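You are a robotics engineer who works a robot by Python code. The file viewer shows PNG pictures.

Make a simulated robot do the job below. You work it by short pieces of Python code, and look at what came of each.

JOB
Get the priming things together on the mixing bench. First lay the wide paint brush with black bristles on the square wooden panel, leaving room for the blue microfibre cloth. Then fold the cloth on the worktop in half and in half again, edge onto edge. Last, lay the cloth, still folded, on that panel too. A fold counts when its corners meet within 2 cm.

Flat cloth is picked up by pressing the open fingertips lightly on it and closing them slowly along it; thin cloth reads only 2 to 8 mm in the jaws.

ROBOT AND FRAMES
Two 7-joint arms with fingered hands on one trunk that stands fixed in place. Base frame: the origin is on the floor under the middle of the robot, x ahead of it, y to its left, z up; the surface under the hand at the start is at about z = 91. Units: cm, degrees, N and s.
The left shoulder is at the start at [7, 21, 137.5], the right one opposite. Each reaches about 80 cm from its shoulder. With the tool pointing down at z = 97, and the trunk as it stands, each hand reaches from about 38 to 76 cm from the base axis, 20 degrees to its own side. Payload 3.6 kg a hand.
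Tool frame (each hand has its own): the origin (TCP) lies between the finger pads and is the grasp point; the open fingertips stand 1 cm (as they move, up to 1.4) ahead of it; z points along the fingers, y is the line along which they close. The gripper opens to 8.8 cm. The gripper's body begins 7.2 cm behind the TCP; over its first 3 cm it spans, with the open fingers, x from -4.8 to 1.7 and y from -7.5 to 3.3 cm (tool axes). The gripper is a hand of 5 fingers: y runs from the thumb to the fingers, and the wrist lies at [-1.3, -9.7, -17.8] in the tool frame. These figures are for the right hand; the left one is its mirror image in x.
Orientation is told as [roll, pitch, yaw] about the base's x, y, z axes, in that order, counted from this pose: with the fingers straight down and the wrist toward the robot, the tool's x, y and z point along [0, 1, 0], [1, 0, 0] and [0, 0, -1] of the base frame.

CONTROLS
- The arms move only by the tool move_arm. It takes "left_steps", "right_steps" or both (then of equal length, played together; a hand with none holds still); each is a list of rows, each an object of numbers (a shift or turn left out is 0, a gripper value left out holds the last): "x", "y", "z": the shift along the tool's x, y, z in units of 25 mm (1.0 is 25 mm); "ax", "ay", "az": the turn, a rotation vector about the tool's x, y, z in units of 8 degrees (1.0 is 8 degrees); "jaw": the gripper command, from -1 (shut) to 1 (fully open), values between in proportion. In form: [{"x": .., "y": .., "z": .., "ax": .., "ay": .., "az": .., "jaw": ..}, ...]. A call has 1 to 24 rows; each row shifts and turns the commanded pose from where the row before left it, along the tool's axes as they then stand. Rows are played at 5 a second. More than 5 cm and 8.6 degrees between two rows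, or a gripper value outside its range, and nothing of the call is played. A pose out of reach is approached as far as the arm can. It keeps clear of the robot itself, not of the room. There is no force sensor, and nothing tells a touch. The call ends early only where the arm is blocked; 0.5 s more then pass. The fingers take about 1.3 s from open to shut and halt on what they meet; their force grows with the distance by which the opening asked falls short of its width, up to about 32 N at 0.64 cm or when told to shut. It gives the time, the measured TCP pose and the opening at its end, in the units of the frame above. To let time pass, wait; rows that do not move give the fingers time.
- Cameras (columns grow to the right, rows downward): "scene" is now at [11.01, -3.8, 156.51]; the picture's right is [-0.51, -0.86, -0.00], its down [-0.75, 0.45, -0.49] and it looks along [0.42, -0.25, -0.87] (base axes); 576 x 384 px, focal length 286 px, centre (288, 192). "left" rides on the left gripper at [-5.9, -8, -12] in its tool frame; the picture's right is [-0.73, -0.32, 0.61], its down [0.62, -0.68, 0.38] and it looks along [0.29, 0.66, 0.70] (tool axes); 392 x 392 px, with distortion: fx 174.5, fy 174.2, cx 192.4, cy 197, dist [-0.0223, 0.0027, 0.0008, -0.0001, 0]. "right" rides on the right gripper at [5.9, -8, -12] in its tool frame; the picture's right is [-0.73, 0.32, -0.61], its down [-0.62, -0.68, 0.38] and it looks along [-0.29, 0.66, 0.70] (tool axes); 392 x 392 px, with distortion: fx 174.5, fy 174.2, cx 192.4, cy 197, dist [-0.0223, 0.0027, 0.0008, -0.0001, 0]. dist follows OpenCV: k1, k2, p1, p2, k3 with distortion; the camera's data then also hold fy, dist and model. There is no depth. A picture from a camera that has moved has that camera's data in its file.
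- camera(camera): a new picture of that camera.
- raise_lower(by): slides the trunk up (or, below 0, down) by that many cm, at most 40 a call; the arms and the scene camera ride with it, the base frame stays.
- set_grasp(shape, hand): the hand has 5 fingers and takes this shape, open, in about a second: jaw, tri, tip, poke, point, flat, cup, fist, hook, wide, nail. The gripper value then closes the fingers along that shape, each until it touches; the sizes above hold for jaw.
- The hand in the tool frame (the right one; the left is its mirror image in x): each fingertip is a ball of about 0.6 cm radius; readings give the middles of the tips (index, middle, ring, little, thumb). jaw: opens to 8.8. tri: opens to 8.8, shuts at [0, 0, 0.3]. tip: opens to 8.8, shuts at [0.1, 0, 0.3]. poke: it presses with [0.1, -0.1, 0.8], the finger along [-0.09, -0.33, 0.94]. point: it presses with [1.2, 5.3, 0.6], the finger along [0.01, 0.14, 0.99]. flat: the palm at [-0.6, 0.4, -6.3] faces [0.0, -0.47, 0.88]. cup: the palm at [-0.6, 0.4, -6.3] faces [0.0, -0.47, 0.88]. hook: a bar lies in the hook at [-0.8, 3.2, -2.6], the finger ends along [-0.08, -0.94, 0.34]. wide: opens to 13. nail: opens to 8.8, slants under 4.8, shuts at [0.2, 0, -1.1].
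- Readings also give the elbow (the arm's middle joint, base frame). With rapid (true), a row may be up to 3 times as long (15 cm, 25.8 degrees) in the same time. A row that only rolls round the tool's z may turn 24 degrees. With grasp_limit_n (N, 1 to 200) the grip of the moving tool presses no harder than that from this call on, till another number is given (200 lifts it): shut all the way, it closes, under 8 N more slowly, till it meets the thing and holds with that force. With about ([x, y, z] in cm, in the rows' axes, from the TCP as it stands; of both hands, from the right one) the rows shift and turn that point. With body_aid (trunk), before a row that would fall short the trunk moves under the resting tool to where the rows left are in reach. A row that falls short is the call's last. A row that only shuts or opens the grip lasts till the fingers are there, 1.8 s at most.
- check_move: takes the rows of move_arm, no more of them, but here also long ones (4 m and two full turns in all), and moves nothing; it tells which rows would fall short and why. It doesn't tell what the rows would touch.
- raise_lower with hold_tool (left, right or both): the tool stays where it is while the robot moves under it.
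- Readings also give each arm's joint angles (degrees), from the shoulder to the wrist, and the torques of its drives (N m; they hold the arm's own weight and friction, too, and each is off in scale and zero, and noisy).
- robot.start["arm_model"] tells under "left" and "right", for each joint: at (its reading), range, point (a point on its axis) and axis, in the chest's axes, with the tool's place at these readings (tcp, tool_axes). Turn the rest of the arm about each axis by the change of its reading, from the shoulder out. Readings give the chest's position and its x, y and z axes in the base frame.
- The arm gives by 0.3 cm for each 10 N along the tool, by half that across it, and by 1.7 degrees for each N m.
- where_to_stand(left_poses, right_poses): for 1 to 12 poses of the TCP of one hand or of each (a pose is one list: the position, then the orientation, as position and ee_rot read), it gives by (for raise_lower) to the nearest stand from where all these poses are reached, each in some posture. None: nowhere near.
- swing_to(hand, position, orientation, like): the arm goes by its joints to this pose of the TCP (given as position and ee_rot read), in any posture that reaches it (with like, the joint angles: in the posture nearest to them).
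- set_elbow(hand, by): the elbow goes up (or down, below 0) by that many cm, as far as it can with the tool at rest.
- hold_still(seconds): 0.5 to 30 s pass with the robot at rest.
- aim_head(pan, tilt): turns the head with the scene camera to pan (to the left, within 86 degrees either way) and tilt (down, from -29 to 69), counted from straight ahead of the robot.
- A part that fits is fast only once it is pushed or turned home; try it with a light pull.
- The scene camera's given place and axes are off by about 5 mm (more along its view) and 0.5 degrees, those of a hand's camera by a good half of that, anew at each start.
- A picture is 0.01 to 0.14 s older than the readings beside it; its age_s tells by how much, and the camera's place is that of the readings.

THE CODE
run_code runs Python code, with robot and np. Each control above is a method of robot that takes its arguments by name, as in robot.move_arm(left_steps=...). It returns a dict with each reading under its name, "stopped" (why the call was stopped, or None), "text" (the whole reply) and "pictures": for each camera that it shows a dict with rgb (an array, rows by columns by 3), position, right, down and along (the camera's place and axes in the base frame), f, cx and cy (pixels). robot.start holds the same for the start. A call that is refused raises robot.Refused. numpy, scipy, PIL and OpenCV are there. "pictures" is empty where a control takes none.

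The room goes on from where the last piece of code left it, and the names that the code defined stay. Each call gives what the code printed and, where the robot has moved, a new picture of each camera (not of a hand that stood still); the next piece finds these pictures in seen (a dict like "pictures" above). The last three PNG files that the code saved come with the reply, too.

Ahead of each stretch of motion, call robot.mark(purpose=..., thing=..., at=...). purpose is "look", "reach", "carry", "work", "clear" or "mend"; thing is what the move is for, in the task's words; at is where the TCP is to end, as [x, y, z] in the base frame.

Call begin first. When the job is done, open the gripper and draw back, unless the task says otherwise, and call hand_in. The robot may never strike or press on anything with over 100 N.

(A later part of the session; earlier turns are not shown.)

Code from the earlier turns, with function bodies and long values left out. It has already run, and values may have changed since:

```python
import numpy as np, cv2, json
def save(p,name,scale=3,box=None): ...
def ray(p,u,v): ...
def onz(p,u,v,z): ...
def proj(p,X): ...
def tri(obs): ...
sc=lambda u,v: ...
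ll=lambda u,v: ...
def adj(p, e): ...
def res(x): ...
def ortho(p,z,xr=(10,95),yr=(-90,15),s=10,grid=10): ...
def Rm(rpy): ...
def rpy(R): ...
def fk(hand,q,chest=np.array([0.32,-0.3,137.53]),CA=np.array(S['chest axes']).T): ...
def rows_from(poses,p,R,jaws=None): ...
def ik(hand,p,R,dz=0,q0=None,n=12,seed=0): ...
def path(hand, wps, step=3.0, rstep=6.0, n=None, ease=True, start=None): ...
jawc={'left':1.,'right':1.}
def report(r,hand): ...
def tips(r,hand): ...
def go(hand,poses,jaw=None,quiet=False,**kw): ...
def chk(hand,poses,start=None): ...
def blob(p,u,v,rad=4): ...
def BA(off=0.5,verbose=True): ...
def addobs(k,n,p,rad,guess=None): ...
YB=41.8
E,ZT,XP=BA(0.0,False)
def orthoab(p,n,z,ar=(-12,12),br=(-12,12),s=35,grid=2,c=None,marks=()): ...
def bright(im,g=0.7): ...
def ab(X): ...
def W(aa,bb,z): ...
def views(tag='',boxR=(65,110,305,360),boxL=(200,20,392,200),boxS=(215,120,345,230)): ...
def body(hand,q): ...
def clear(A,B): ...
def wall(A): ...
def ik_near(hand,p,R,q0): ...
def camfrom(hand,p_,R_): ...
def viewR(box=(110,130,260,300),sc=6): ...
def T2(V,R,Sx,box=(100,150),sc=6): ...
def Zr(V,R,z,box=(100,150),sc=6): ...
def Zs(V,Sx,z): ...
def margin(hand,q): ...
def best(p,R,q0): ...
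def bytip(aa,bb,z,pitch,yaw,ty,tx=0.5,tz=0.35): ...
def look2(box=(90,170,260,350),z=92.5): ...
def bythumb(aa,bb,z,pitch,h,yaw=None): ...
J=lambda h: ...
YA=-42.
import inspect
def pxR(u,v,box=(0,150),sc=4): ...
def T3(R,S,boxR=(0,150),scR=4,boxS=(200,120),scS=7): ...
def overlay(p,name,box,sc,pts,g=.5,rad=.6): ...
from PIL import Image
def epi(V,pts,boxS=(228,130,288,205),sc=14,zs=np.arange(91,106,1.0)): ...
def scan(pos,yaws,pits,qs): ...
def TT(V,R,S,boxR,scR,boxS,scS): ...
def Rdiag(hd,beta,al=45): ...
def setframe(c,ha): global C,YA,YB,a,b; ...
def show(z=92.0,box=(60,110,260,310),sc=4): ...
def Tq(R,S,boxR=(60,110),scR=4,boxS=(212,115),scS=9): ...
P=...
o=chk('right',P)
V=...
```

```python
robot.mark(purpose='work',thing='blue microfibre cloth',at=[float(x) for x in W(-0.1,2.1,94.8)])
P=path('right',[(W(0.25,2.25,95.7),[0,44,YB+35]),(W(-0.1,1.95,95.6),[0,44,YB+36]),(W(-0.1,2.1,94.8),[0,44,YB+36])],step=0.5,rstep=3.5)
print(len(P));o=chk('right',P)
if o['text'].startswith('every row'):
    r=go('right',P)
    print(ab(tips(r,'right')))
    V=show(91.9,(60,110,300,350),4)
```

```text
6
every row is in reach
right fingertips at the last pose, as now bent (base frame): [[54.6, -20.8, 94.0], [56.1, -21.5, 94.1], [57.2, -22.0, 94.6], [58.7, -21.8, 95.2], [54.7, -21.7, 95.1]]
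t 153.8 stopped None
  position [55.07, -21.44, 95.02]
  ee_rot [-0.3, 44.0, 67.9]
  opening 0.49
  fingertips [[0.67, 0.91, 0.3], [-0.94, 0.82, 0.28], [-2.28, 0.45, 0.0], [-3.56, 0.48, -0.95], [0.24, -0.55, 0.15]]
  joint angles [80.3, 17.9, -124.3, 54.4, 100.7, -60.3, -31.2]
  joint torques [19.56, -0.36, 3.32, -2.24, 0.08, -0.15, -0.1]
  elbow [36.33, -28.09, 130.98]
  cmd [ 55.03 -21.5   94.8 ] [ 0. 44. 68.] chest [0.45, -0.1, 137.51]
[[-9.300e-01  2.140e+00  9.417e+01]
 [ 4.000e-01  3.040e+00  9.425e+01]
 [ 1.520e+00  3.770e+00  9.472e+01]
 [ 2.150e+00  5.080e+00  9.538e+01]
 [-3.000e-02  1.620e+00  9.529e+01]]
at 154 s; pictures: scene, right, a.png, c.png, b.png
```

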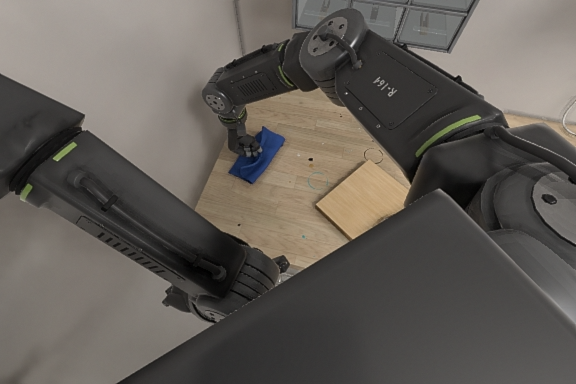

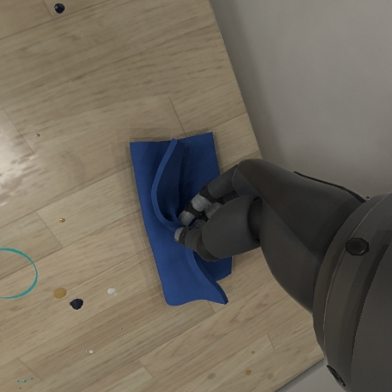

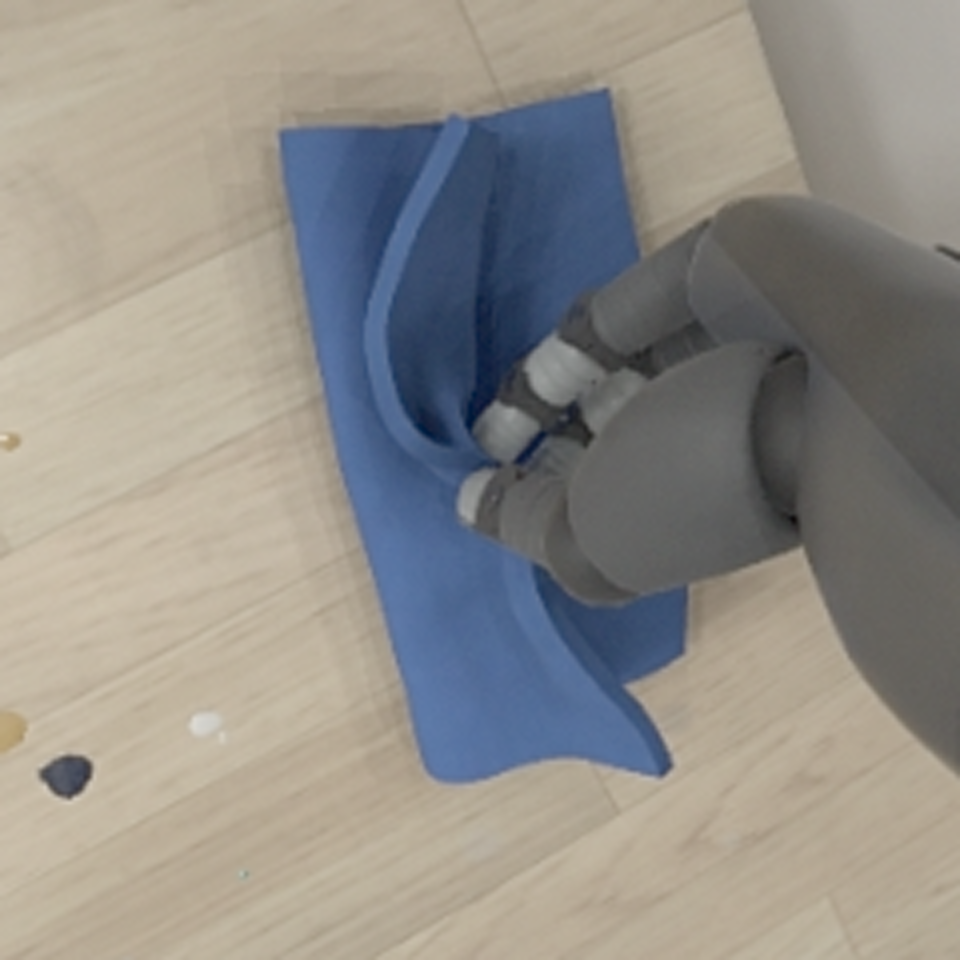

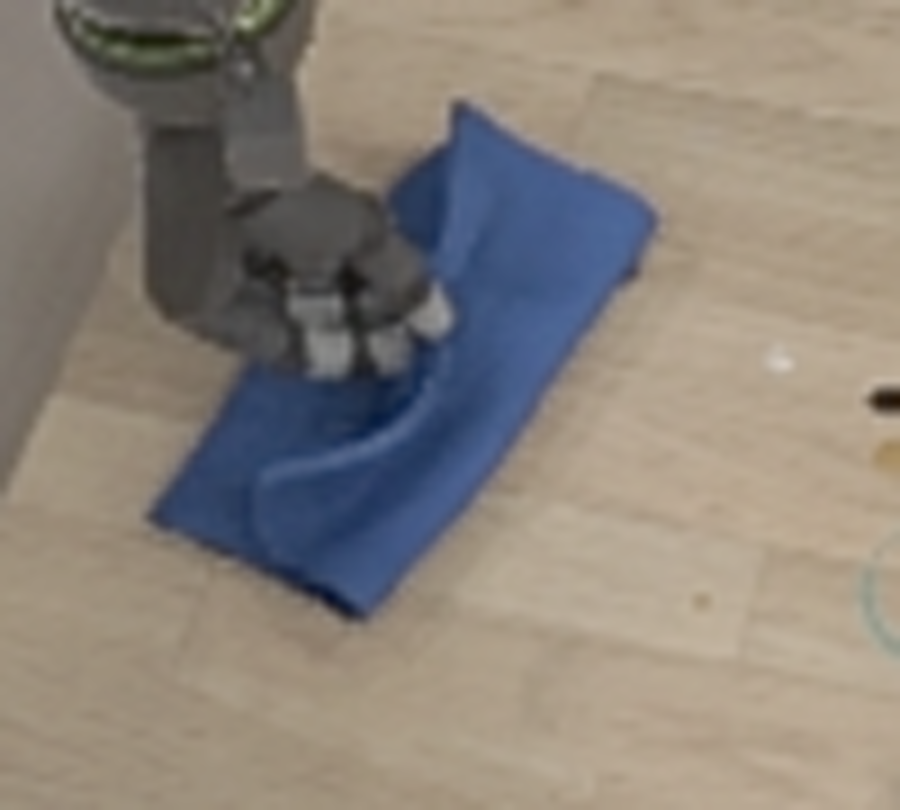

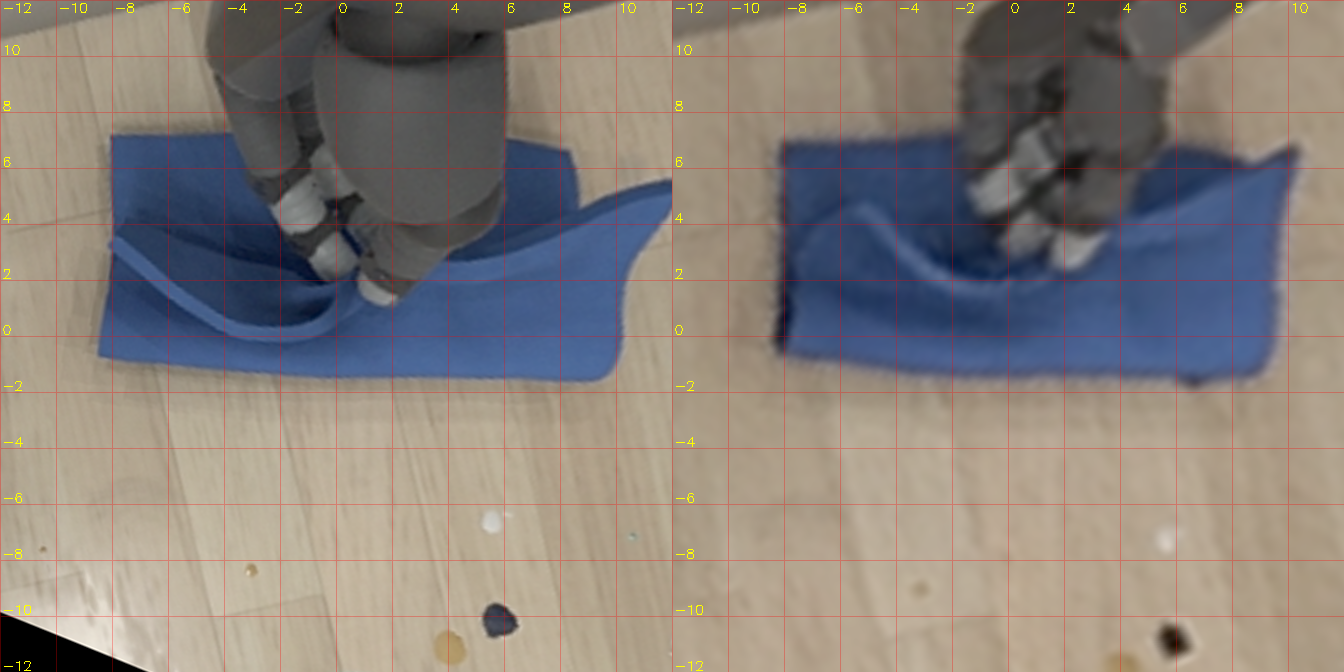

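```python
robot.mark(purpose='clear',thing='blue microfibre cloth',at=[float(x) for x in W(-0.5,8.6,97.5)])
P1=path('right',[(W(-0.1,2.35,94.8),[0,44,YB+36])],n=4,ease=False)
P2=path('right',[(W(0,4.5,94.7),[0,39,YB+32]),(W(0.1,7.2,95.2),[0,30,YB+26]),(W(-0.5,8.6,97.5),[0,20,YB+13])],step=0.9,rstep=4,start=P1[-1])
print(len(P2));o=chk('right',P1+P2)
wr=[p+R@np.array([-1.3,-9.7,-17.8]) for p,R in P2];print([round(0.7*w[0]+0.71*w[1],1) for w in wr])
if o['text'].startswith('every row'):
    r=go('right',P1+P2,jaw=[-0.85,-0.72,-0.6,-0.48]+[None]*len(P2))
    print(ab(tips(r,'right')))
    V=show(91.9,(20,150,262,392),4)
```

```text
12
every row is in reach
right fingertips at the last pose, as now bent (base frame): [[60.4, -16.7, 97.0], [61.5, -17.8, 97.0], [62.2, -19.0, 97.4], [63.4, -19.6, 98.3], [59.8, -17.8, 97.6]]
[np.float64(29.1), np.float64(29.3), np.float64(29.4), np.float64(29.4), np.float64(29.4), np.float64(29.2), np.float64(28.8), np.float64(28.3), np.float64(27.8), np.float64(27.4), np.float64(26.9), np.float64(26.6)]
t 158.1 stopped None
  position [60.27, -17.66, 97.55]
  ee_rot [-0.1, 20.0, 44.8]
  opening 2.42
  fingertips [[0.53, 1.62, 0.32], [-0.98, 1.73, 0.25], [-2.32, 1.76, -0.06], [-3.63, 1.94, -0.92], [-0.09, -1.74, 0.23]]
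  joint angles [81.5, 24.6, -117.5, 57.2, 106.3, -43.3, -16.7]
  joint torques [20.83, 0.01, 3.26, -1.37, 0.01, 0.22, 0.05]
  elbow [35.46, -31.34, 132.01]
  cmd [ 60.33 -17.72  97.5 ] [ 0. 20. 45.] chest [0.46, -0.11, 137.49]
[[-1.410e+00  9.840e+00  9.669e+01]
 [ 3.000e-02  1.030e+01  9.672e+01]
 [ 1.310e+00  1.073e+01  9.701e+01]
 [ 2.480e+00  1.147e+01  9.776e+01]
 [-1.100e-01  6.930e+00  9.793e+01]]
at 158 s; pictures: scene, right, a.png, c.png, b.png
```

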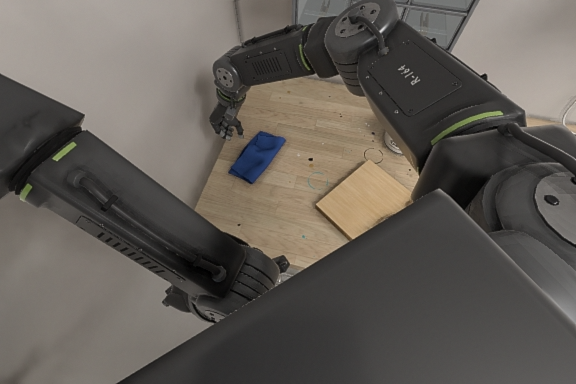

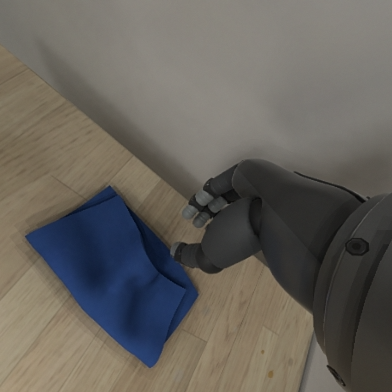

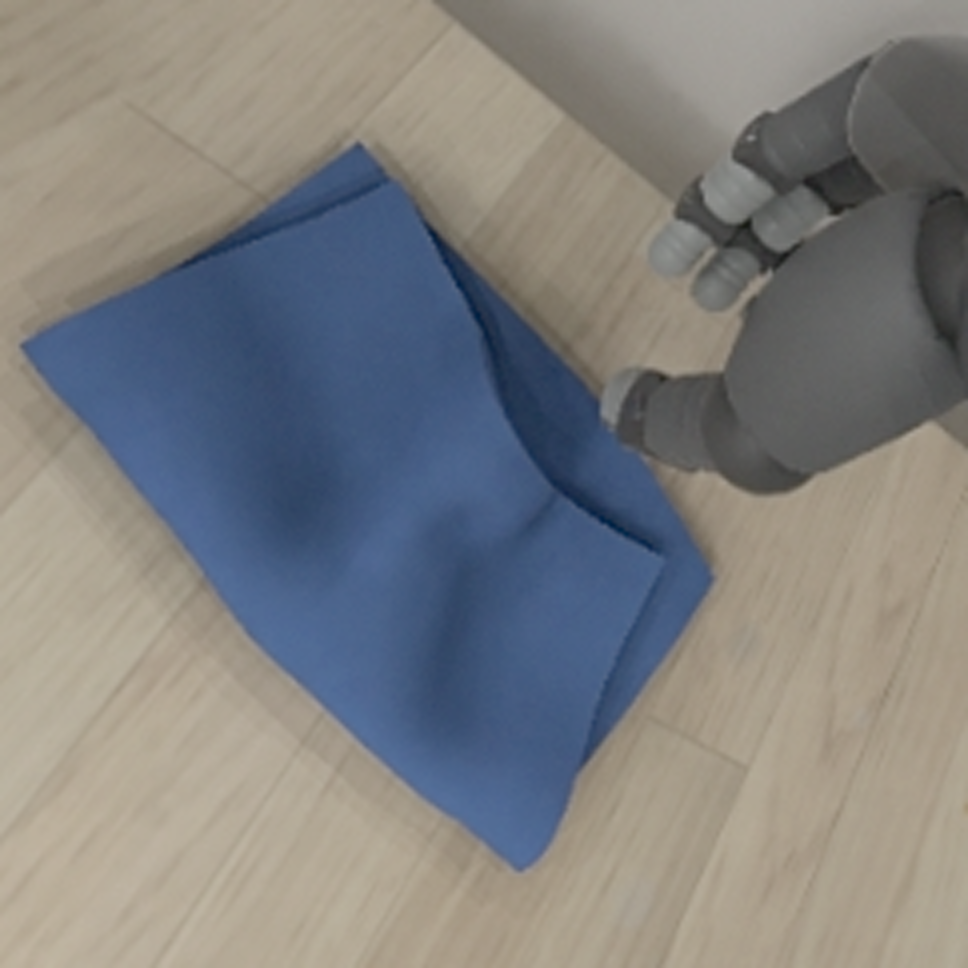

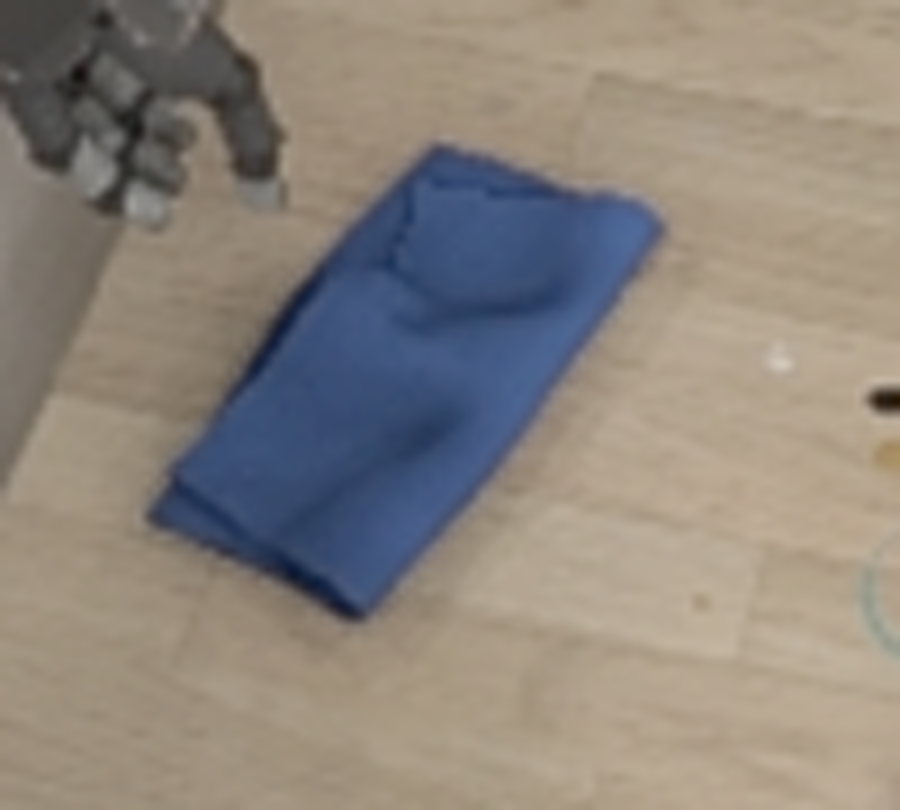

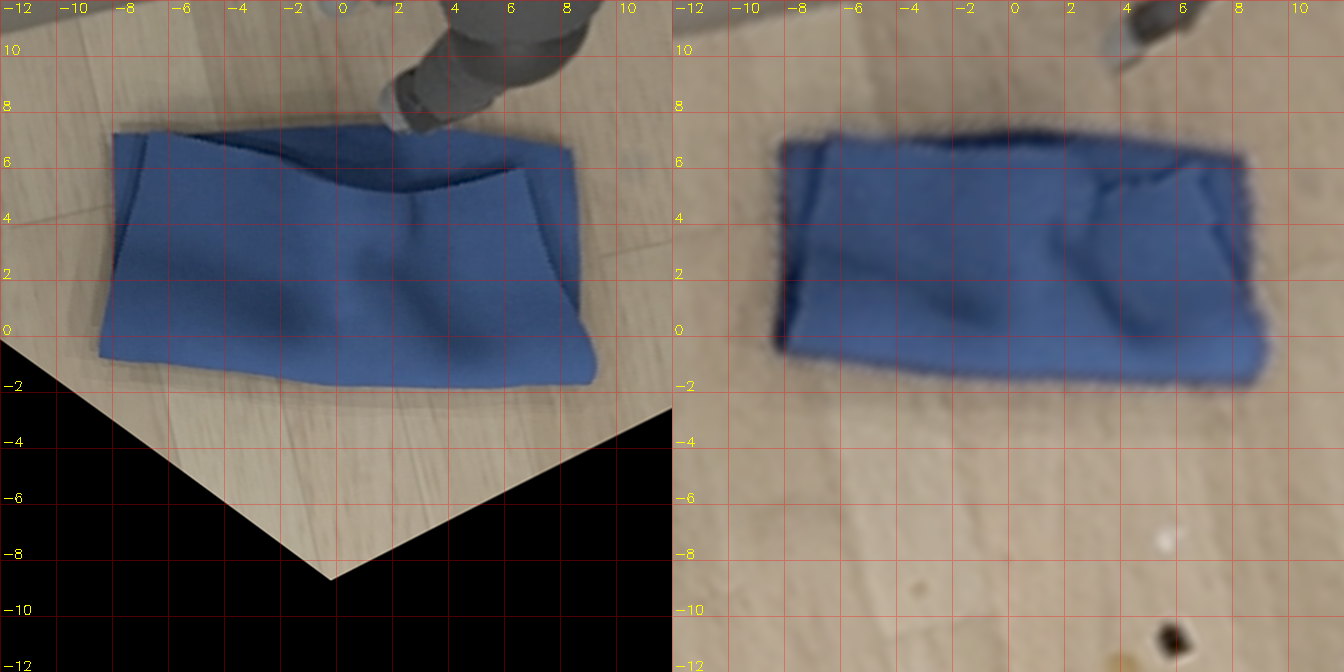

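```python
bx=(20,150)
for nm,R_,S_ in [('D',(359,143),(148,517)),('A',(393,180),(174,470)),('B',(662,556),(418,186)),('C',(714,575),(440,146)),('creaseL',(21,345),(364,618)),('creaseR',(521,871),(666,228)),('ruckRfoot',(560,495),(390,268))]:
    print(nm,Tq(R_,S_,bx,4))
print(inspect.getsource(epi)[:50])
im=epi(V,[pxR(u,v,bx,4) for u,v in [(450,270),(487,360),(512,425),(545,478),(600,522)]],boxS=(225,122,292,190),sc=15)
Image.fromarray(im).save('b.png')
```

```text
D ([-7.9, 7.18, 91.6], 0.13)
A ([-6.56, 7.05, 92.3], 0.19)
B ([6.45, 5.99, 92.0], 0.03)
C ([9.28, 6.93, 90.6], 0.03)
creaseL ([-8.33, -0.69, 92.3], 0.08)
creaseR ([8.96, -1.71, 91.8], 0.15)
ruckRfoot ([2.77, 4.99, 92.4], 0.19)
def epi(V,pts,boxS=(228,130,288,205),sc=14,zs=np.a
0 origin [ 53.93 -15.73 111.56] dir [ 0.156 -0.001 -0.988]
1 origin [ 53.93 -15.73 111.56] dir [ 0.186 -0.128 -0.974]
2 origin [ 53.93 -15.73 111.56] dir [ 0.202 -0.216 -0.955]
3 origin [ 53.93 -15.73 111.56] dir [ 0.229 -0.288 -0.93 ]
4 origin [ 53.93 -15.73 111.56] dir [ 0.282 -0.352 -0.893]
at 158 s; pictures: b.png
```

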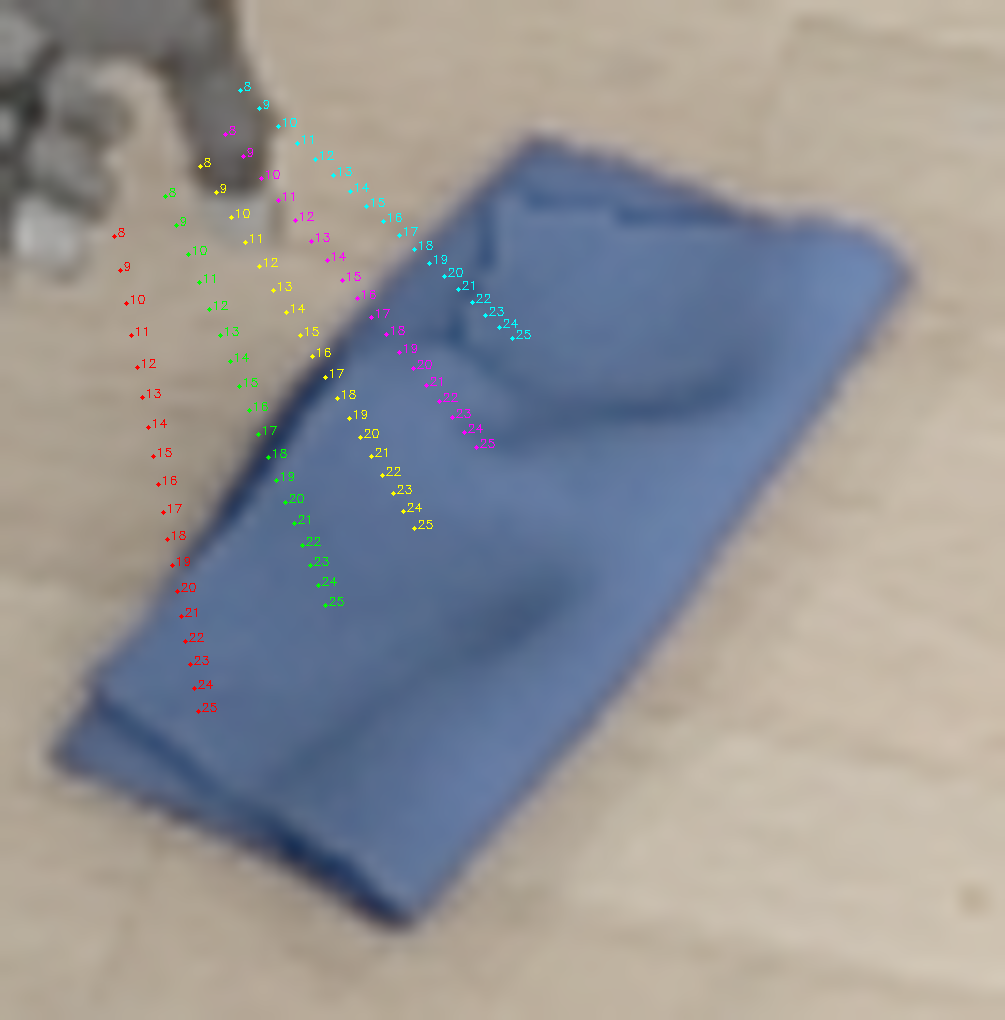

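```python
robot.mark(purpose='reach',thing='blue microfibre cloth',at=[float(x) for x in W(0.45,4.1,92.42)])
P=path('right',[(W(-0.2,7.0,98.5),[0,14,10]),(W(0.3,4.8,97.8),[-3,4,-35]),(W(0.45,4.1,95.8),[-6,-2,YA-2])],step=1.2,rstep=7)
P2=path('right',[(W(0.45,4.1,92.42),[-6,-2.3,YA-2])],n=4,start=P[-1])
print(len(P));o=chk('right',P+P2)
if o['text'].startswith('every row'):
    jw=list(np.linspace(jawc['right'],J(3.55),9)[1:])+[None]*(len(P)-8+4)
    r=go('right',P+P2,jaw=jw)
    print(ab(tips(r,'right')))
    V=show(91.9,(40,130,280,370),4)
```

```text
20
every row is in reach
right fingertips at the last pose, as now bent (base frame): [[58.3, -22.1, 92.2], [57.1, -22.8, 92.4], [55.9, -23.5, 92.8], [55.0, -24.2, 93.9], [56.0, -19.3, 92.2]]
t 163.5 stopped None
  position [57.07, -20.7, 92.58]
  ee_rot [-5.8, -2.3, -59.8]
  opening 5.58
  fingertips [[0.45, 3.48, 0.27], [-0.83, 3.55, 0.29], [-2.33, 3.52, 0.09], [-3.47, 3.45, -1.07], [0.05, -3.55, 0.09]]
  joint angles [76.5, 15.8, -125.2, 65.0, 58.7, -74.7, 127.4]
  joint torques [16.97, -0.74, 3.04, -0.99, -0.25, -0.17, -0.05]
  elbow [35.89, -27.09, 128.74]
  cmd [ 57.02 -20.91  92.42] [ -6.   -2.3 -60. ] chest [0.32, -0.01, 137.58]
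[[ 3.8   4.57 92.41]
 [ 3.83  3.29 92.52]
 [ 3.74  1.82 92.87]
 [ 3.59  0.81 94.13]
 [-3.24  4.41 92.34]]
at 163 s; pictures: scene, right, a.png, c.png, b.png
```

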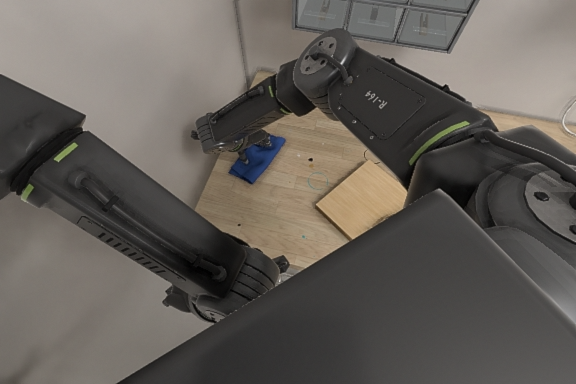

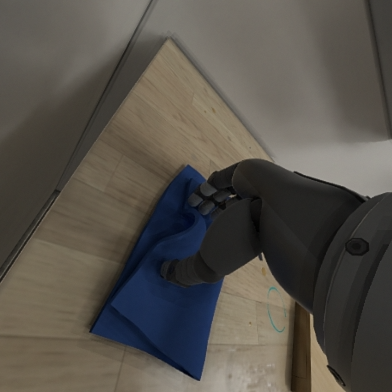

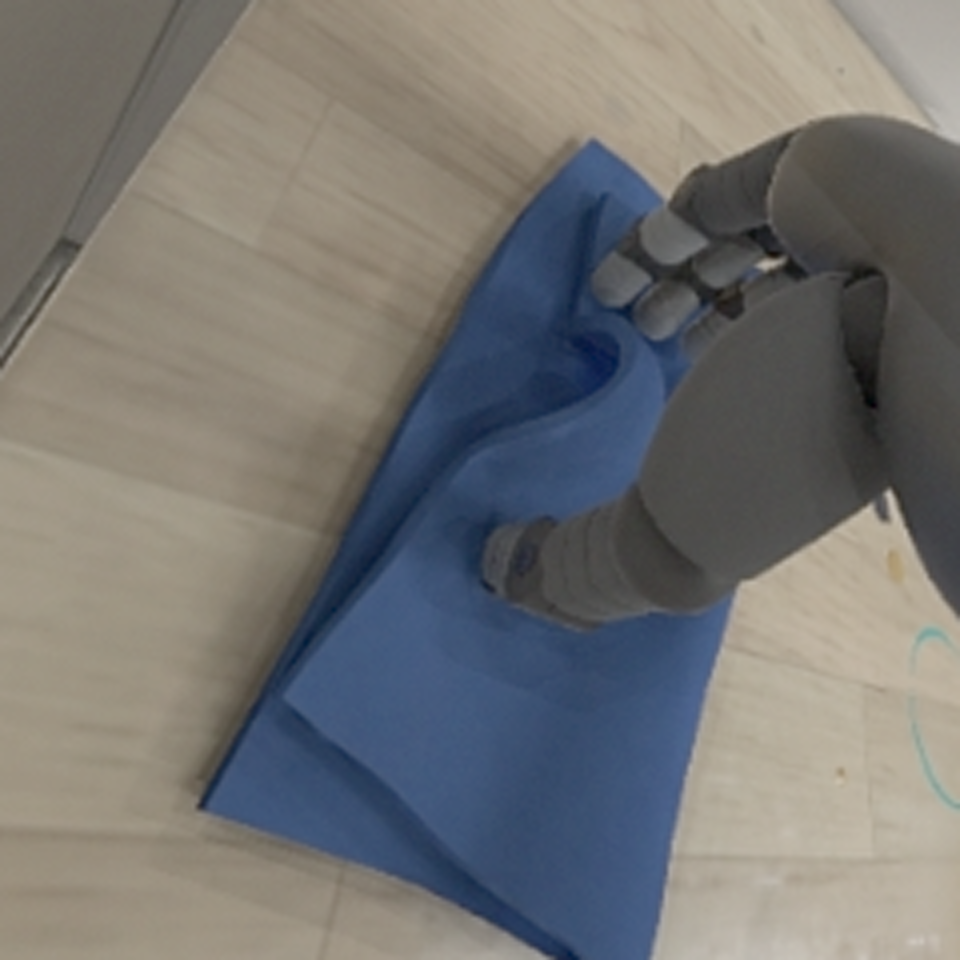

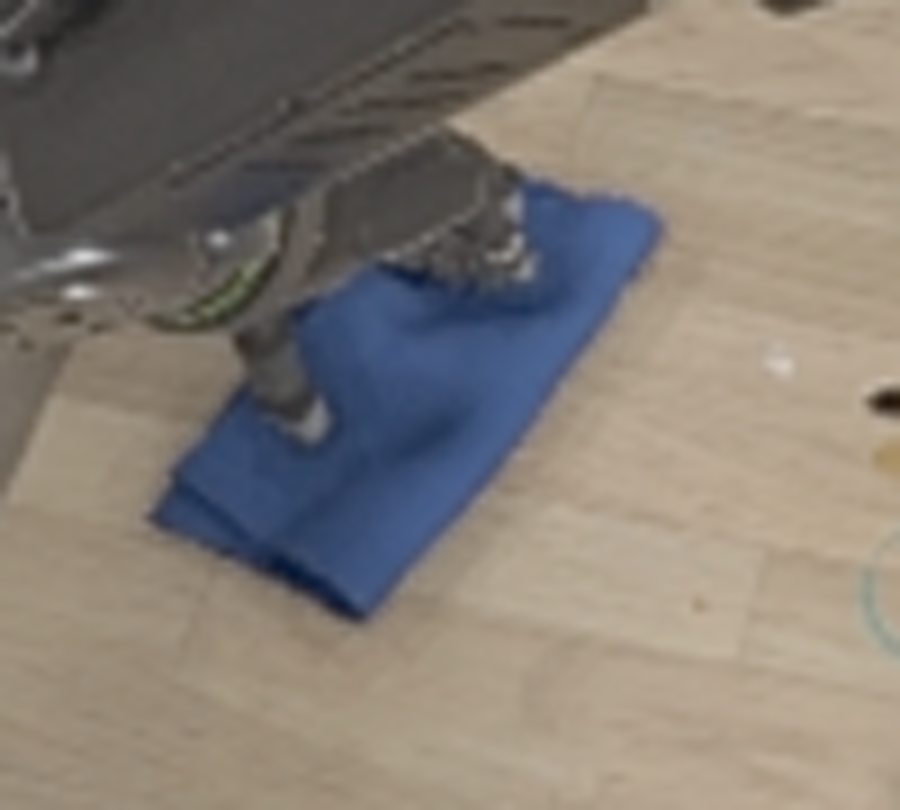

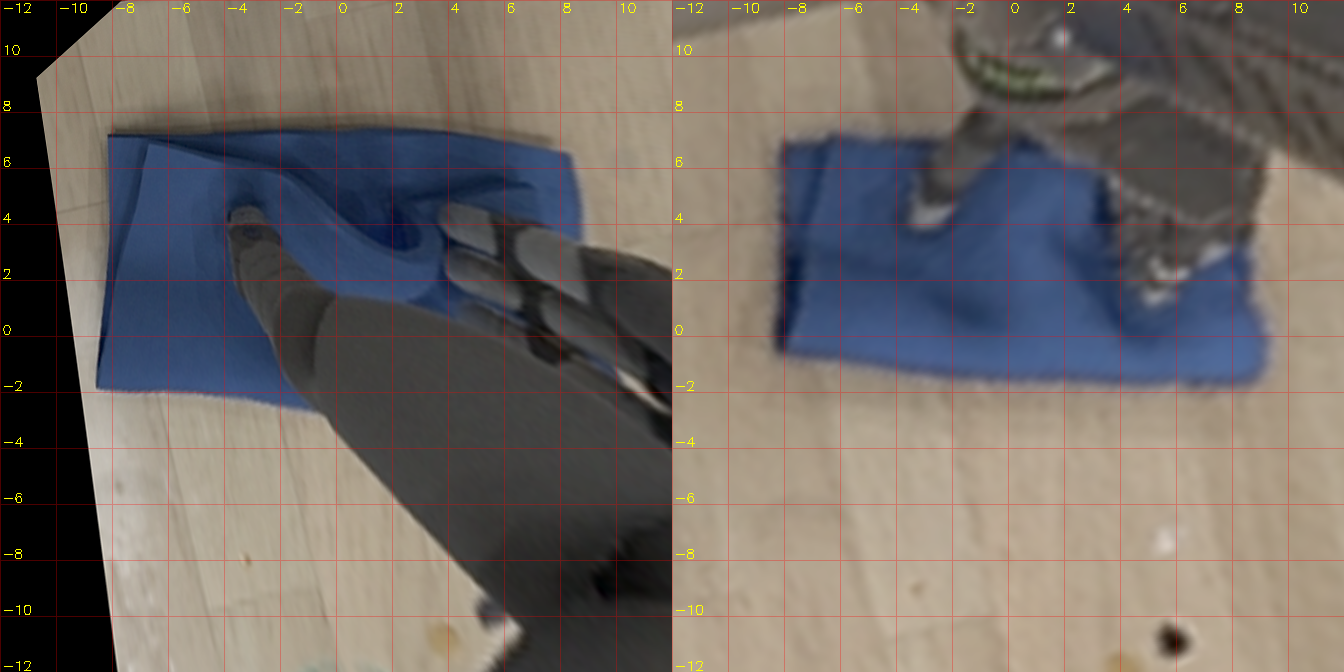

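```python
robot.mark(purpose='work',thing='blue microfibre cloth',at=[float(x) for x in W(1.5,4.95,92.26)])
P0=[(W(0.45,4.1,92.33),Rm([-6,-2.1,YA-2]))]
P=path('right',[(W(1.5,4.95,92.26),[-6,-1.6,YA+2.3])],n=7,ease=False,start=P0[-1])
o=chk('right',P0+P)
if o['text'].startswith('every row'):
    r=go('right',P0+P,jaw=[None]+list(np.linspace(jawc['right'],J(4.95),8)[1:]))
    print(ab(tips(r,'right')))
    V=show(91.9,(40,130,280,370),4)
```

```text
every row is in reach
right fingertips at the last pose, as now bent (base frame): [[60.6, -23.9, 92.1], [59.5, -24.7, 92.2], [58.4, -25.4, 92.7], [57.4, -26.0, 93.8], [56.3, -18.4, 92.0]]
t 166.5 stopped None
  position [58.3, -21.18, 92.37]
  ee_rot [-6.0, -1.5, -55.7]
  opening 7.98
  fingertips [[0.39, 4.64, 0.32], [-0.97, 4.98, 0.28], [-2.39, 4.86, 0.05], [-3.73, 4.82, -1.56], [0.29, -4.81, 0.0]]
  joint angles [76.2, 16.2, -125.1, 62.8, 57.6, -70.9, 122.4]
  joint torques [16.66, -0.77, 2.49, -1.48, -0.22, -0.12, 0.02]
  elbow [36.04, -27.39, 128.85]
  cmd [ 58.29 -21.35  92.26] [ -6.   -1.6 -55.7] chest [0.29, 0.01, 137.58]
[[ 5.99  5.59 92.13]
 [ 6.38  4.25 92.32]
 [ 6.31  2.86 92.7 ]
 [ 6.27  1.69 94.44]
 [-3.45  5.14 92.21]]
at 167 s; pictures: scene, right, a.png, c.png, b.png
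```

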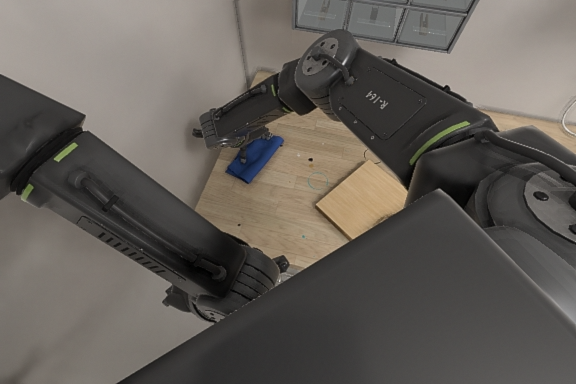

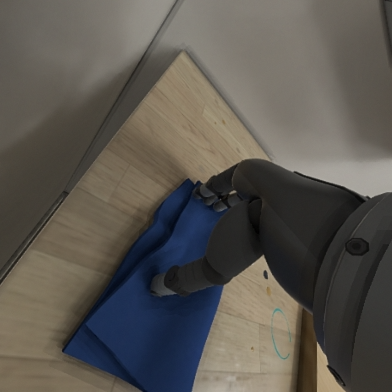

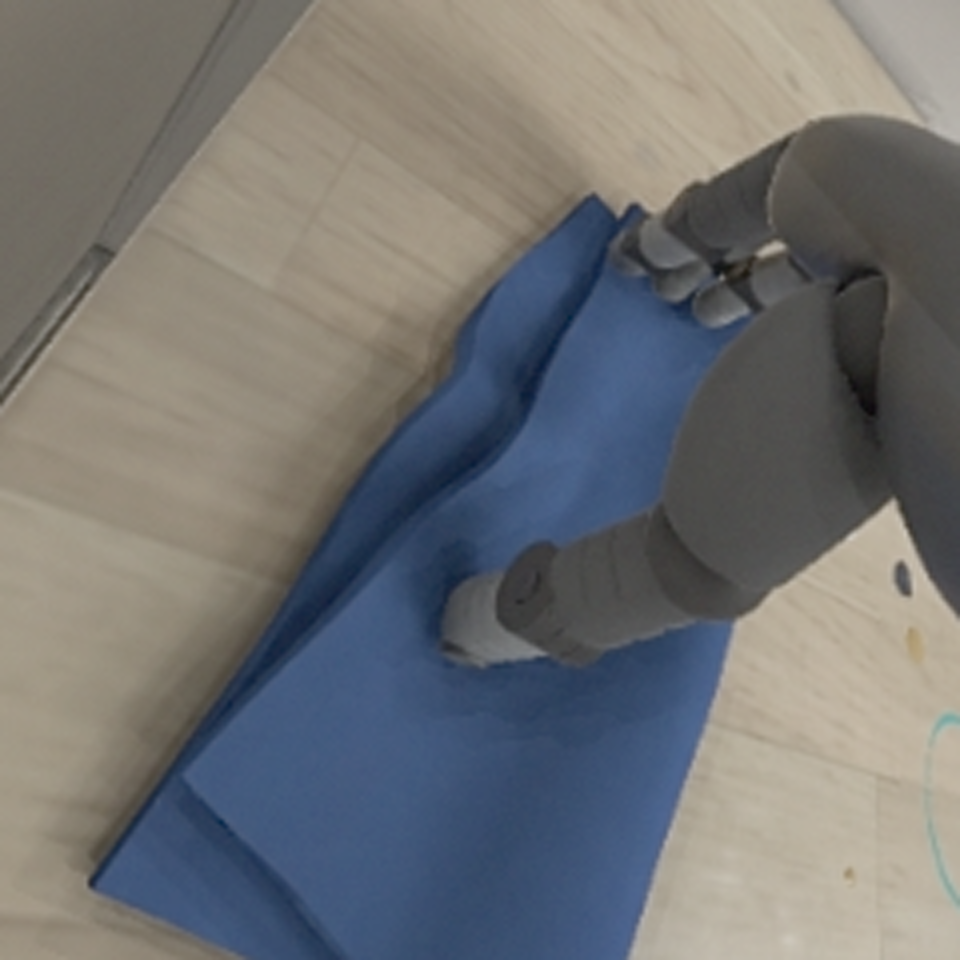

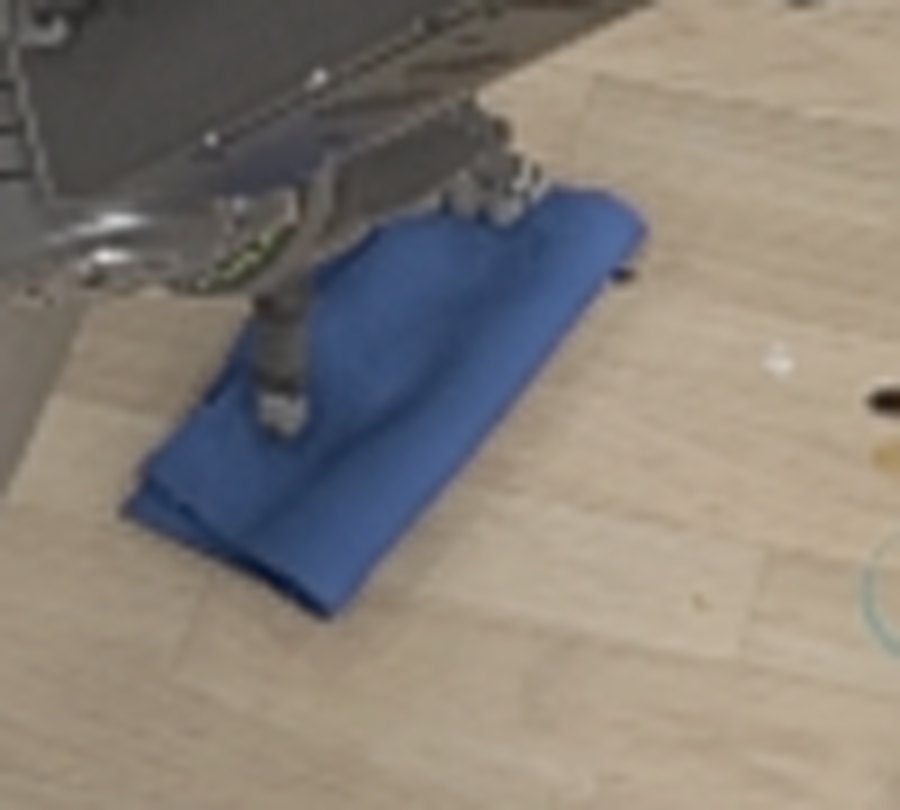

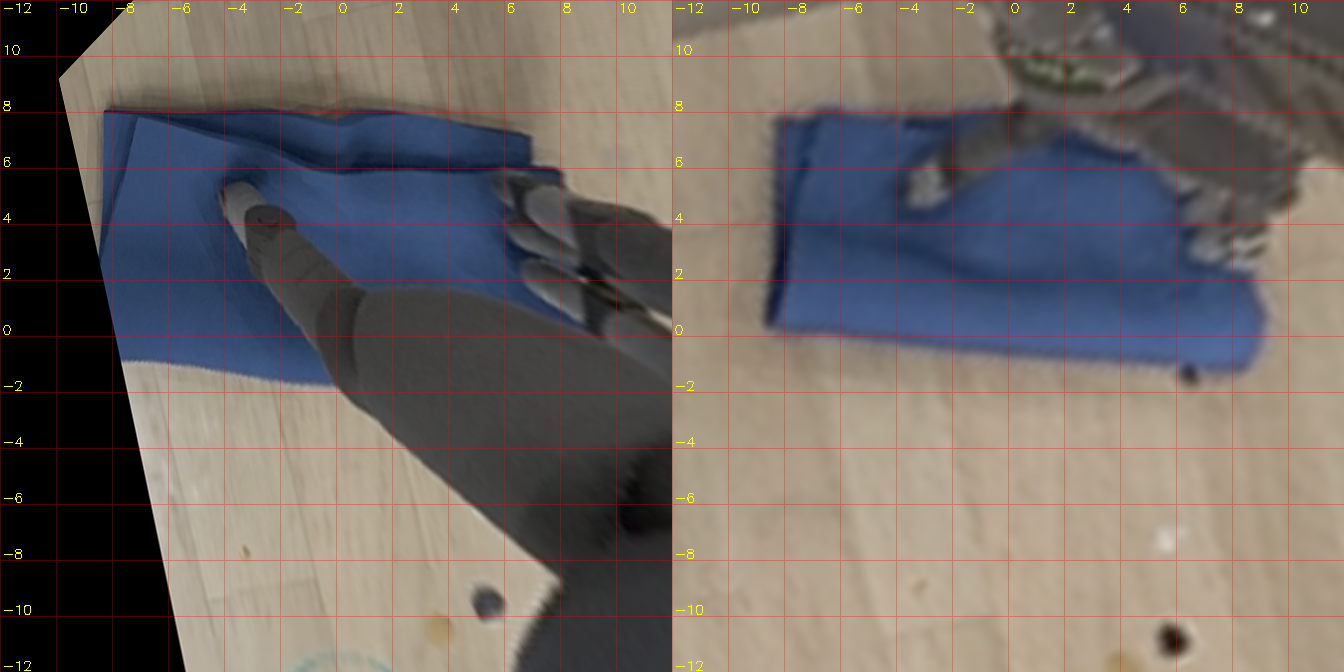

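```python
robot.mark(purpose='clear',thing='blue microfibre cloth',at=[float(x) for x in W(0.5,4.7,95.8)])
P=path('right',[(W(1.5,4.95,93.6),[-5,-1.6,YA+3]),(W(0.5,4.7,95.8),[-2,-2,YA+6])],n=5)
o=chk('right',P)
if o['text'].startswith('every row'):
    r=go('right',P,jaw=[None,None,0.85,0.7,0.55])
    print(ab(tips(r,'right')))
    V=show(91.9,(40,130,280,370),4)
```

```text
every row is in reach
right fingertips at the last pose, as now bent (base frame): [[60.7, -23.9, 95.7], [59.8, -25.0, 95.8], [58.7, -25.8, 96.1], [57.6, -26.5, 97.8], [54.8, -16.6, 95.7]]
t 168.3 stopped None
  position [57.37, -20.6, 95.85]
  ee_rot [-2.0, -2.1, -51.8]
  opening 7.27
  fingertips [[0.51, 3.85, 0.52], [-0.93, 4.11, 0.22], [-2.37, 3.99, -0.01], [-3.62, 4.15, -1.22], [-0.03, -4.12, 0.28]]
  joint angles [83.0, 21.7, -126.8, 78.1, 53.3, -71.9, 128.7]
  joint torques [18.53, -0.85, 3.63, -1.45, -0.51, -0.23, -0.02]
  elbow [35.82, -29.97, 132.04]
  cmd [ 57.55 -20.63  95.8 ] [ -2.  -2. -52.] chest [0.41, -0.0, 137.42]
[[ 4.17  5.47 95.45]
 [ 4.57  4.08 95.81]
 [ 4.59  2.64 96.09]
 [ 4.84  1.45 97.35]
 [-3.7   4.08 95.42]]
at 168 s; pictures: scene, right, a.png, c.png, b.png
```

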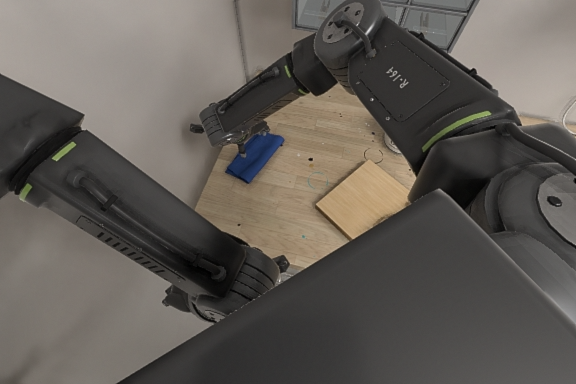

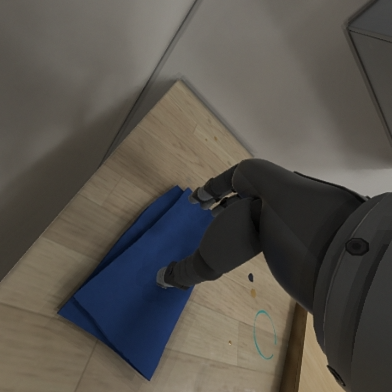

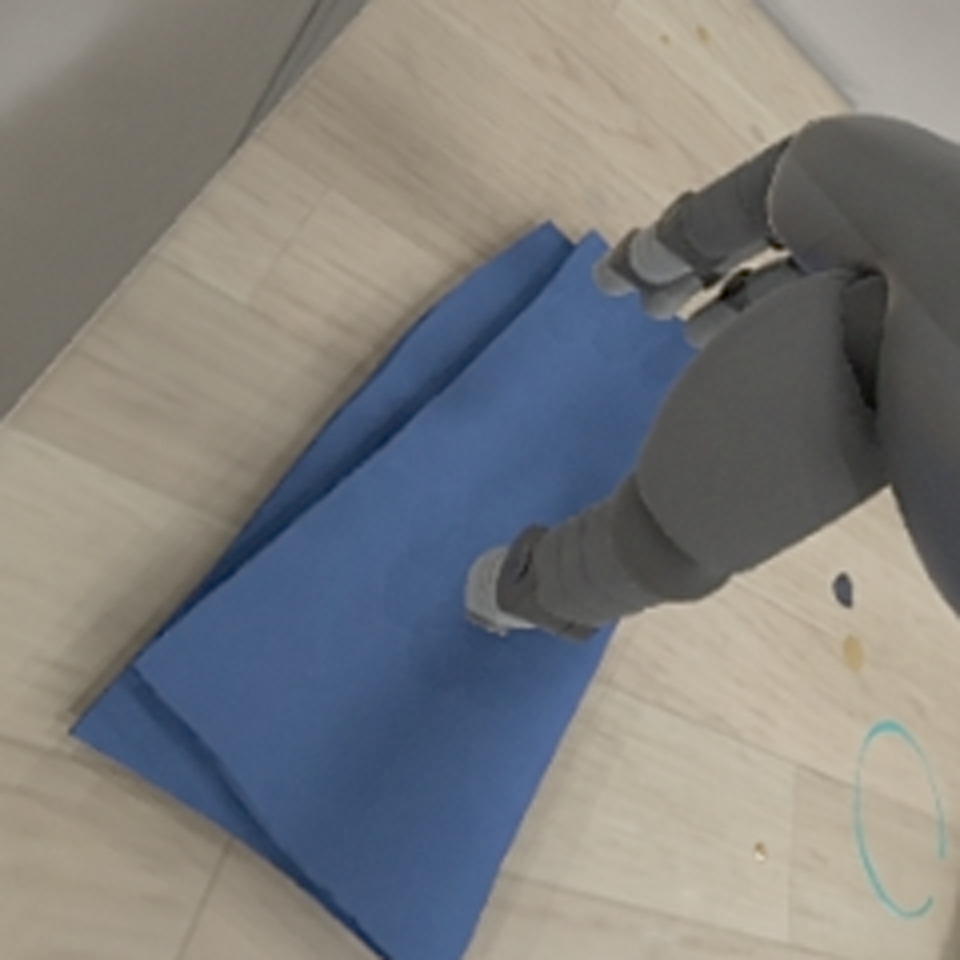

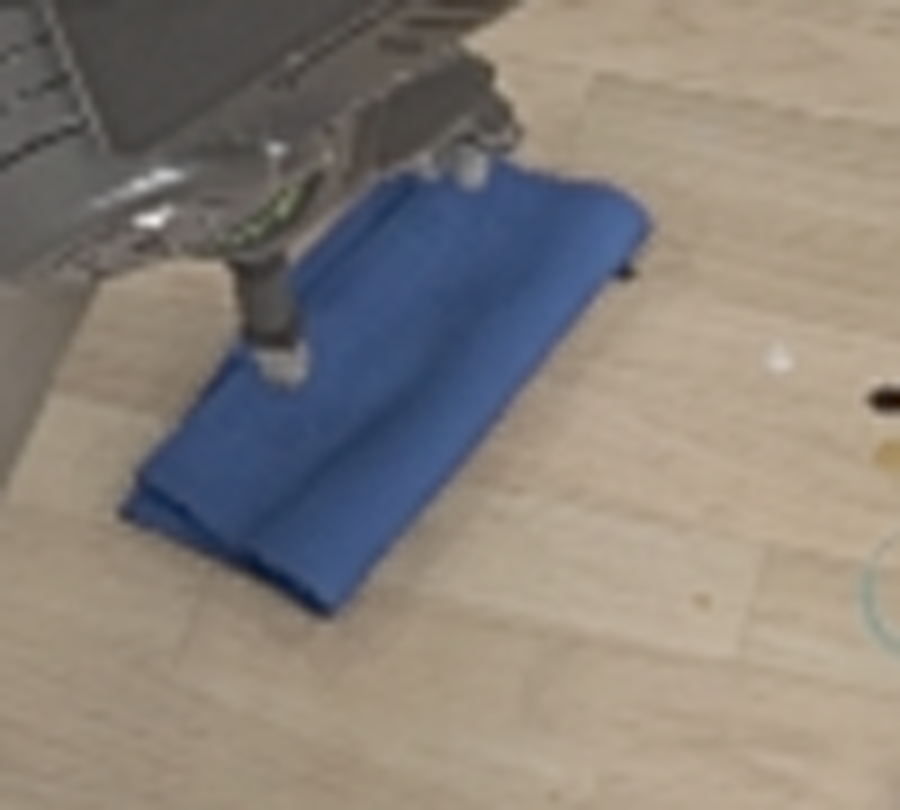

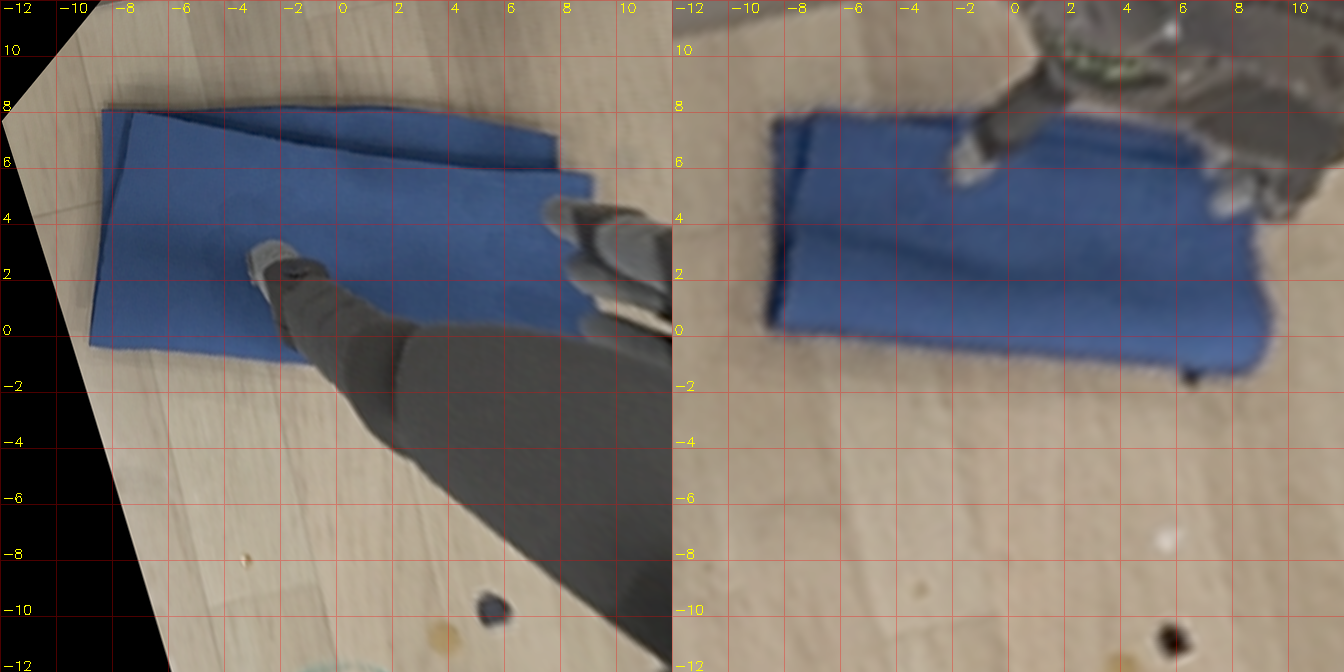

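```python
pr=adj(V['right'],E['right']);ps=adj(V['scene'],E['scene'])
bx=(40,130)
for nm,uv,zs in [('D',(70,732),(91.3,91.55)),('A',(133,663),(91.9,92.1)),('C',(549,222),(91.55,91.7)),('B',(594,231),(91.8,92.1))]:
    print(nm,[ab(onz(pr,*pxR(*uv,bx,4),z)).tolist() for z in zs])
print('D',Tq((70,732),(119,515),bx,4),'A',Tq((133,663),(140,478),bx,4))
save(bright(V['right']['rgb'],.5),'a.png',16,(155,172,215,225))
save(bright(V['right']['rgb'],.5),'b.png',9,(50,280,160,388))
save(bright(V['scene']['rgb'],.5),'c.png',15,(220,122,292,190))
```

```text
D [[-8.36, 7.99, 91.3], [-8.36, 8.02, 91.55]]
A [[-7.21, 8.02, 91.9], [-7.23, 8.04, 92.1]]
C [[8.17, 7.03, 91.55], [8.01, 7.06, 91.7]]
B [[9.22, 5.65, 91.8], [8.88, 5.73, 92.1]]
D ([-8.23, 7.97, 91.5], 0.11) A ([-7.06, 7.95, 91.8], 0.14)
at 168 s; pictures: a.png, b.png, c.png
```

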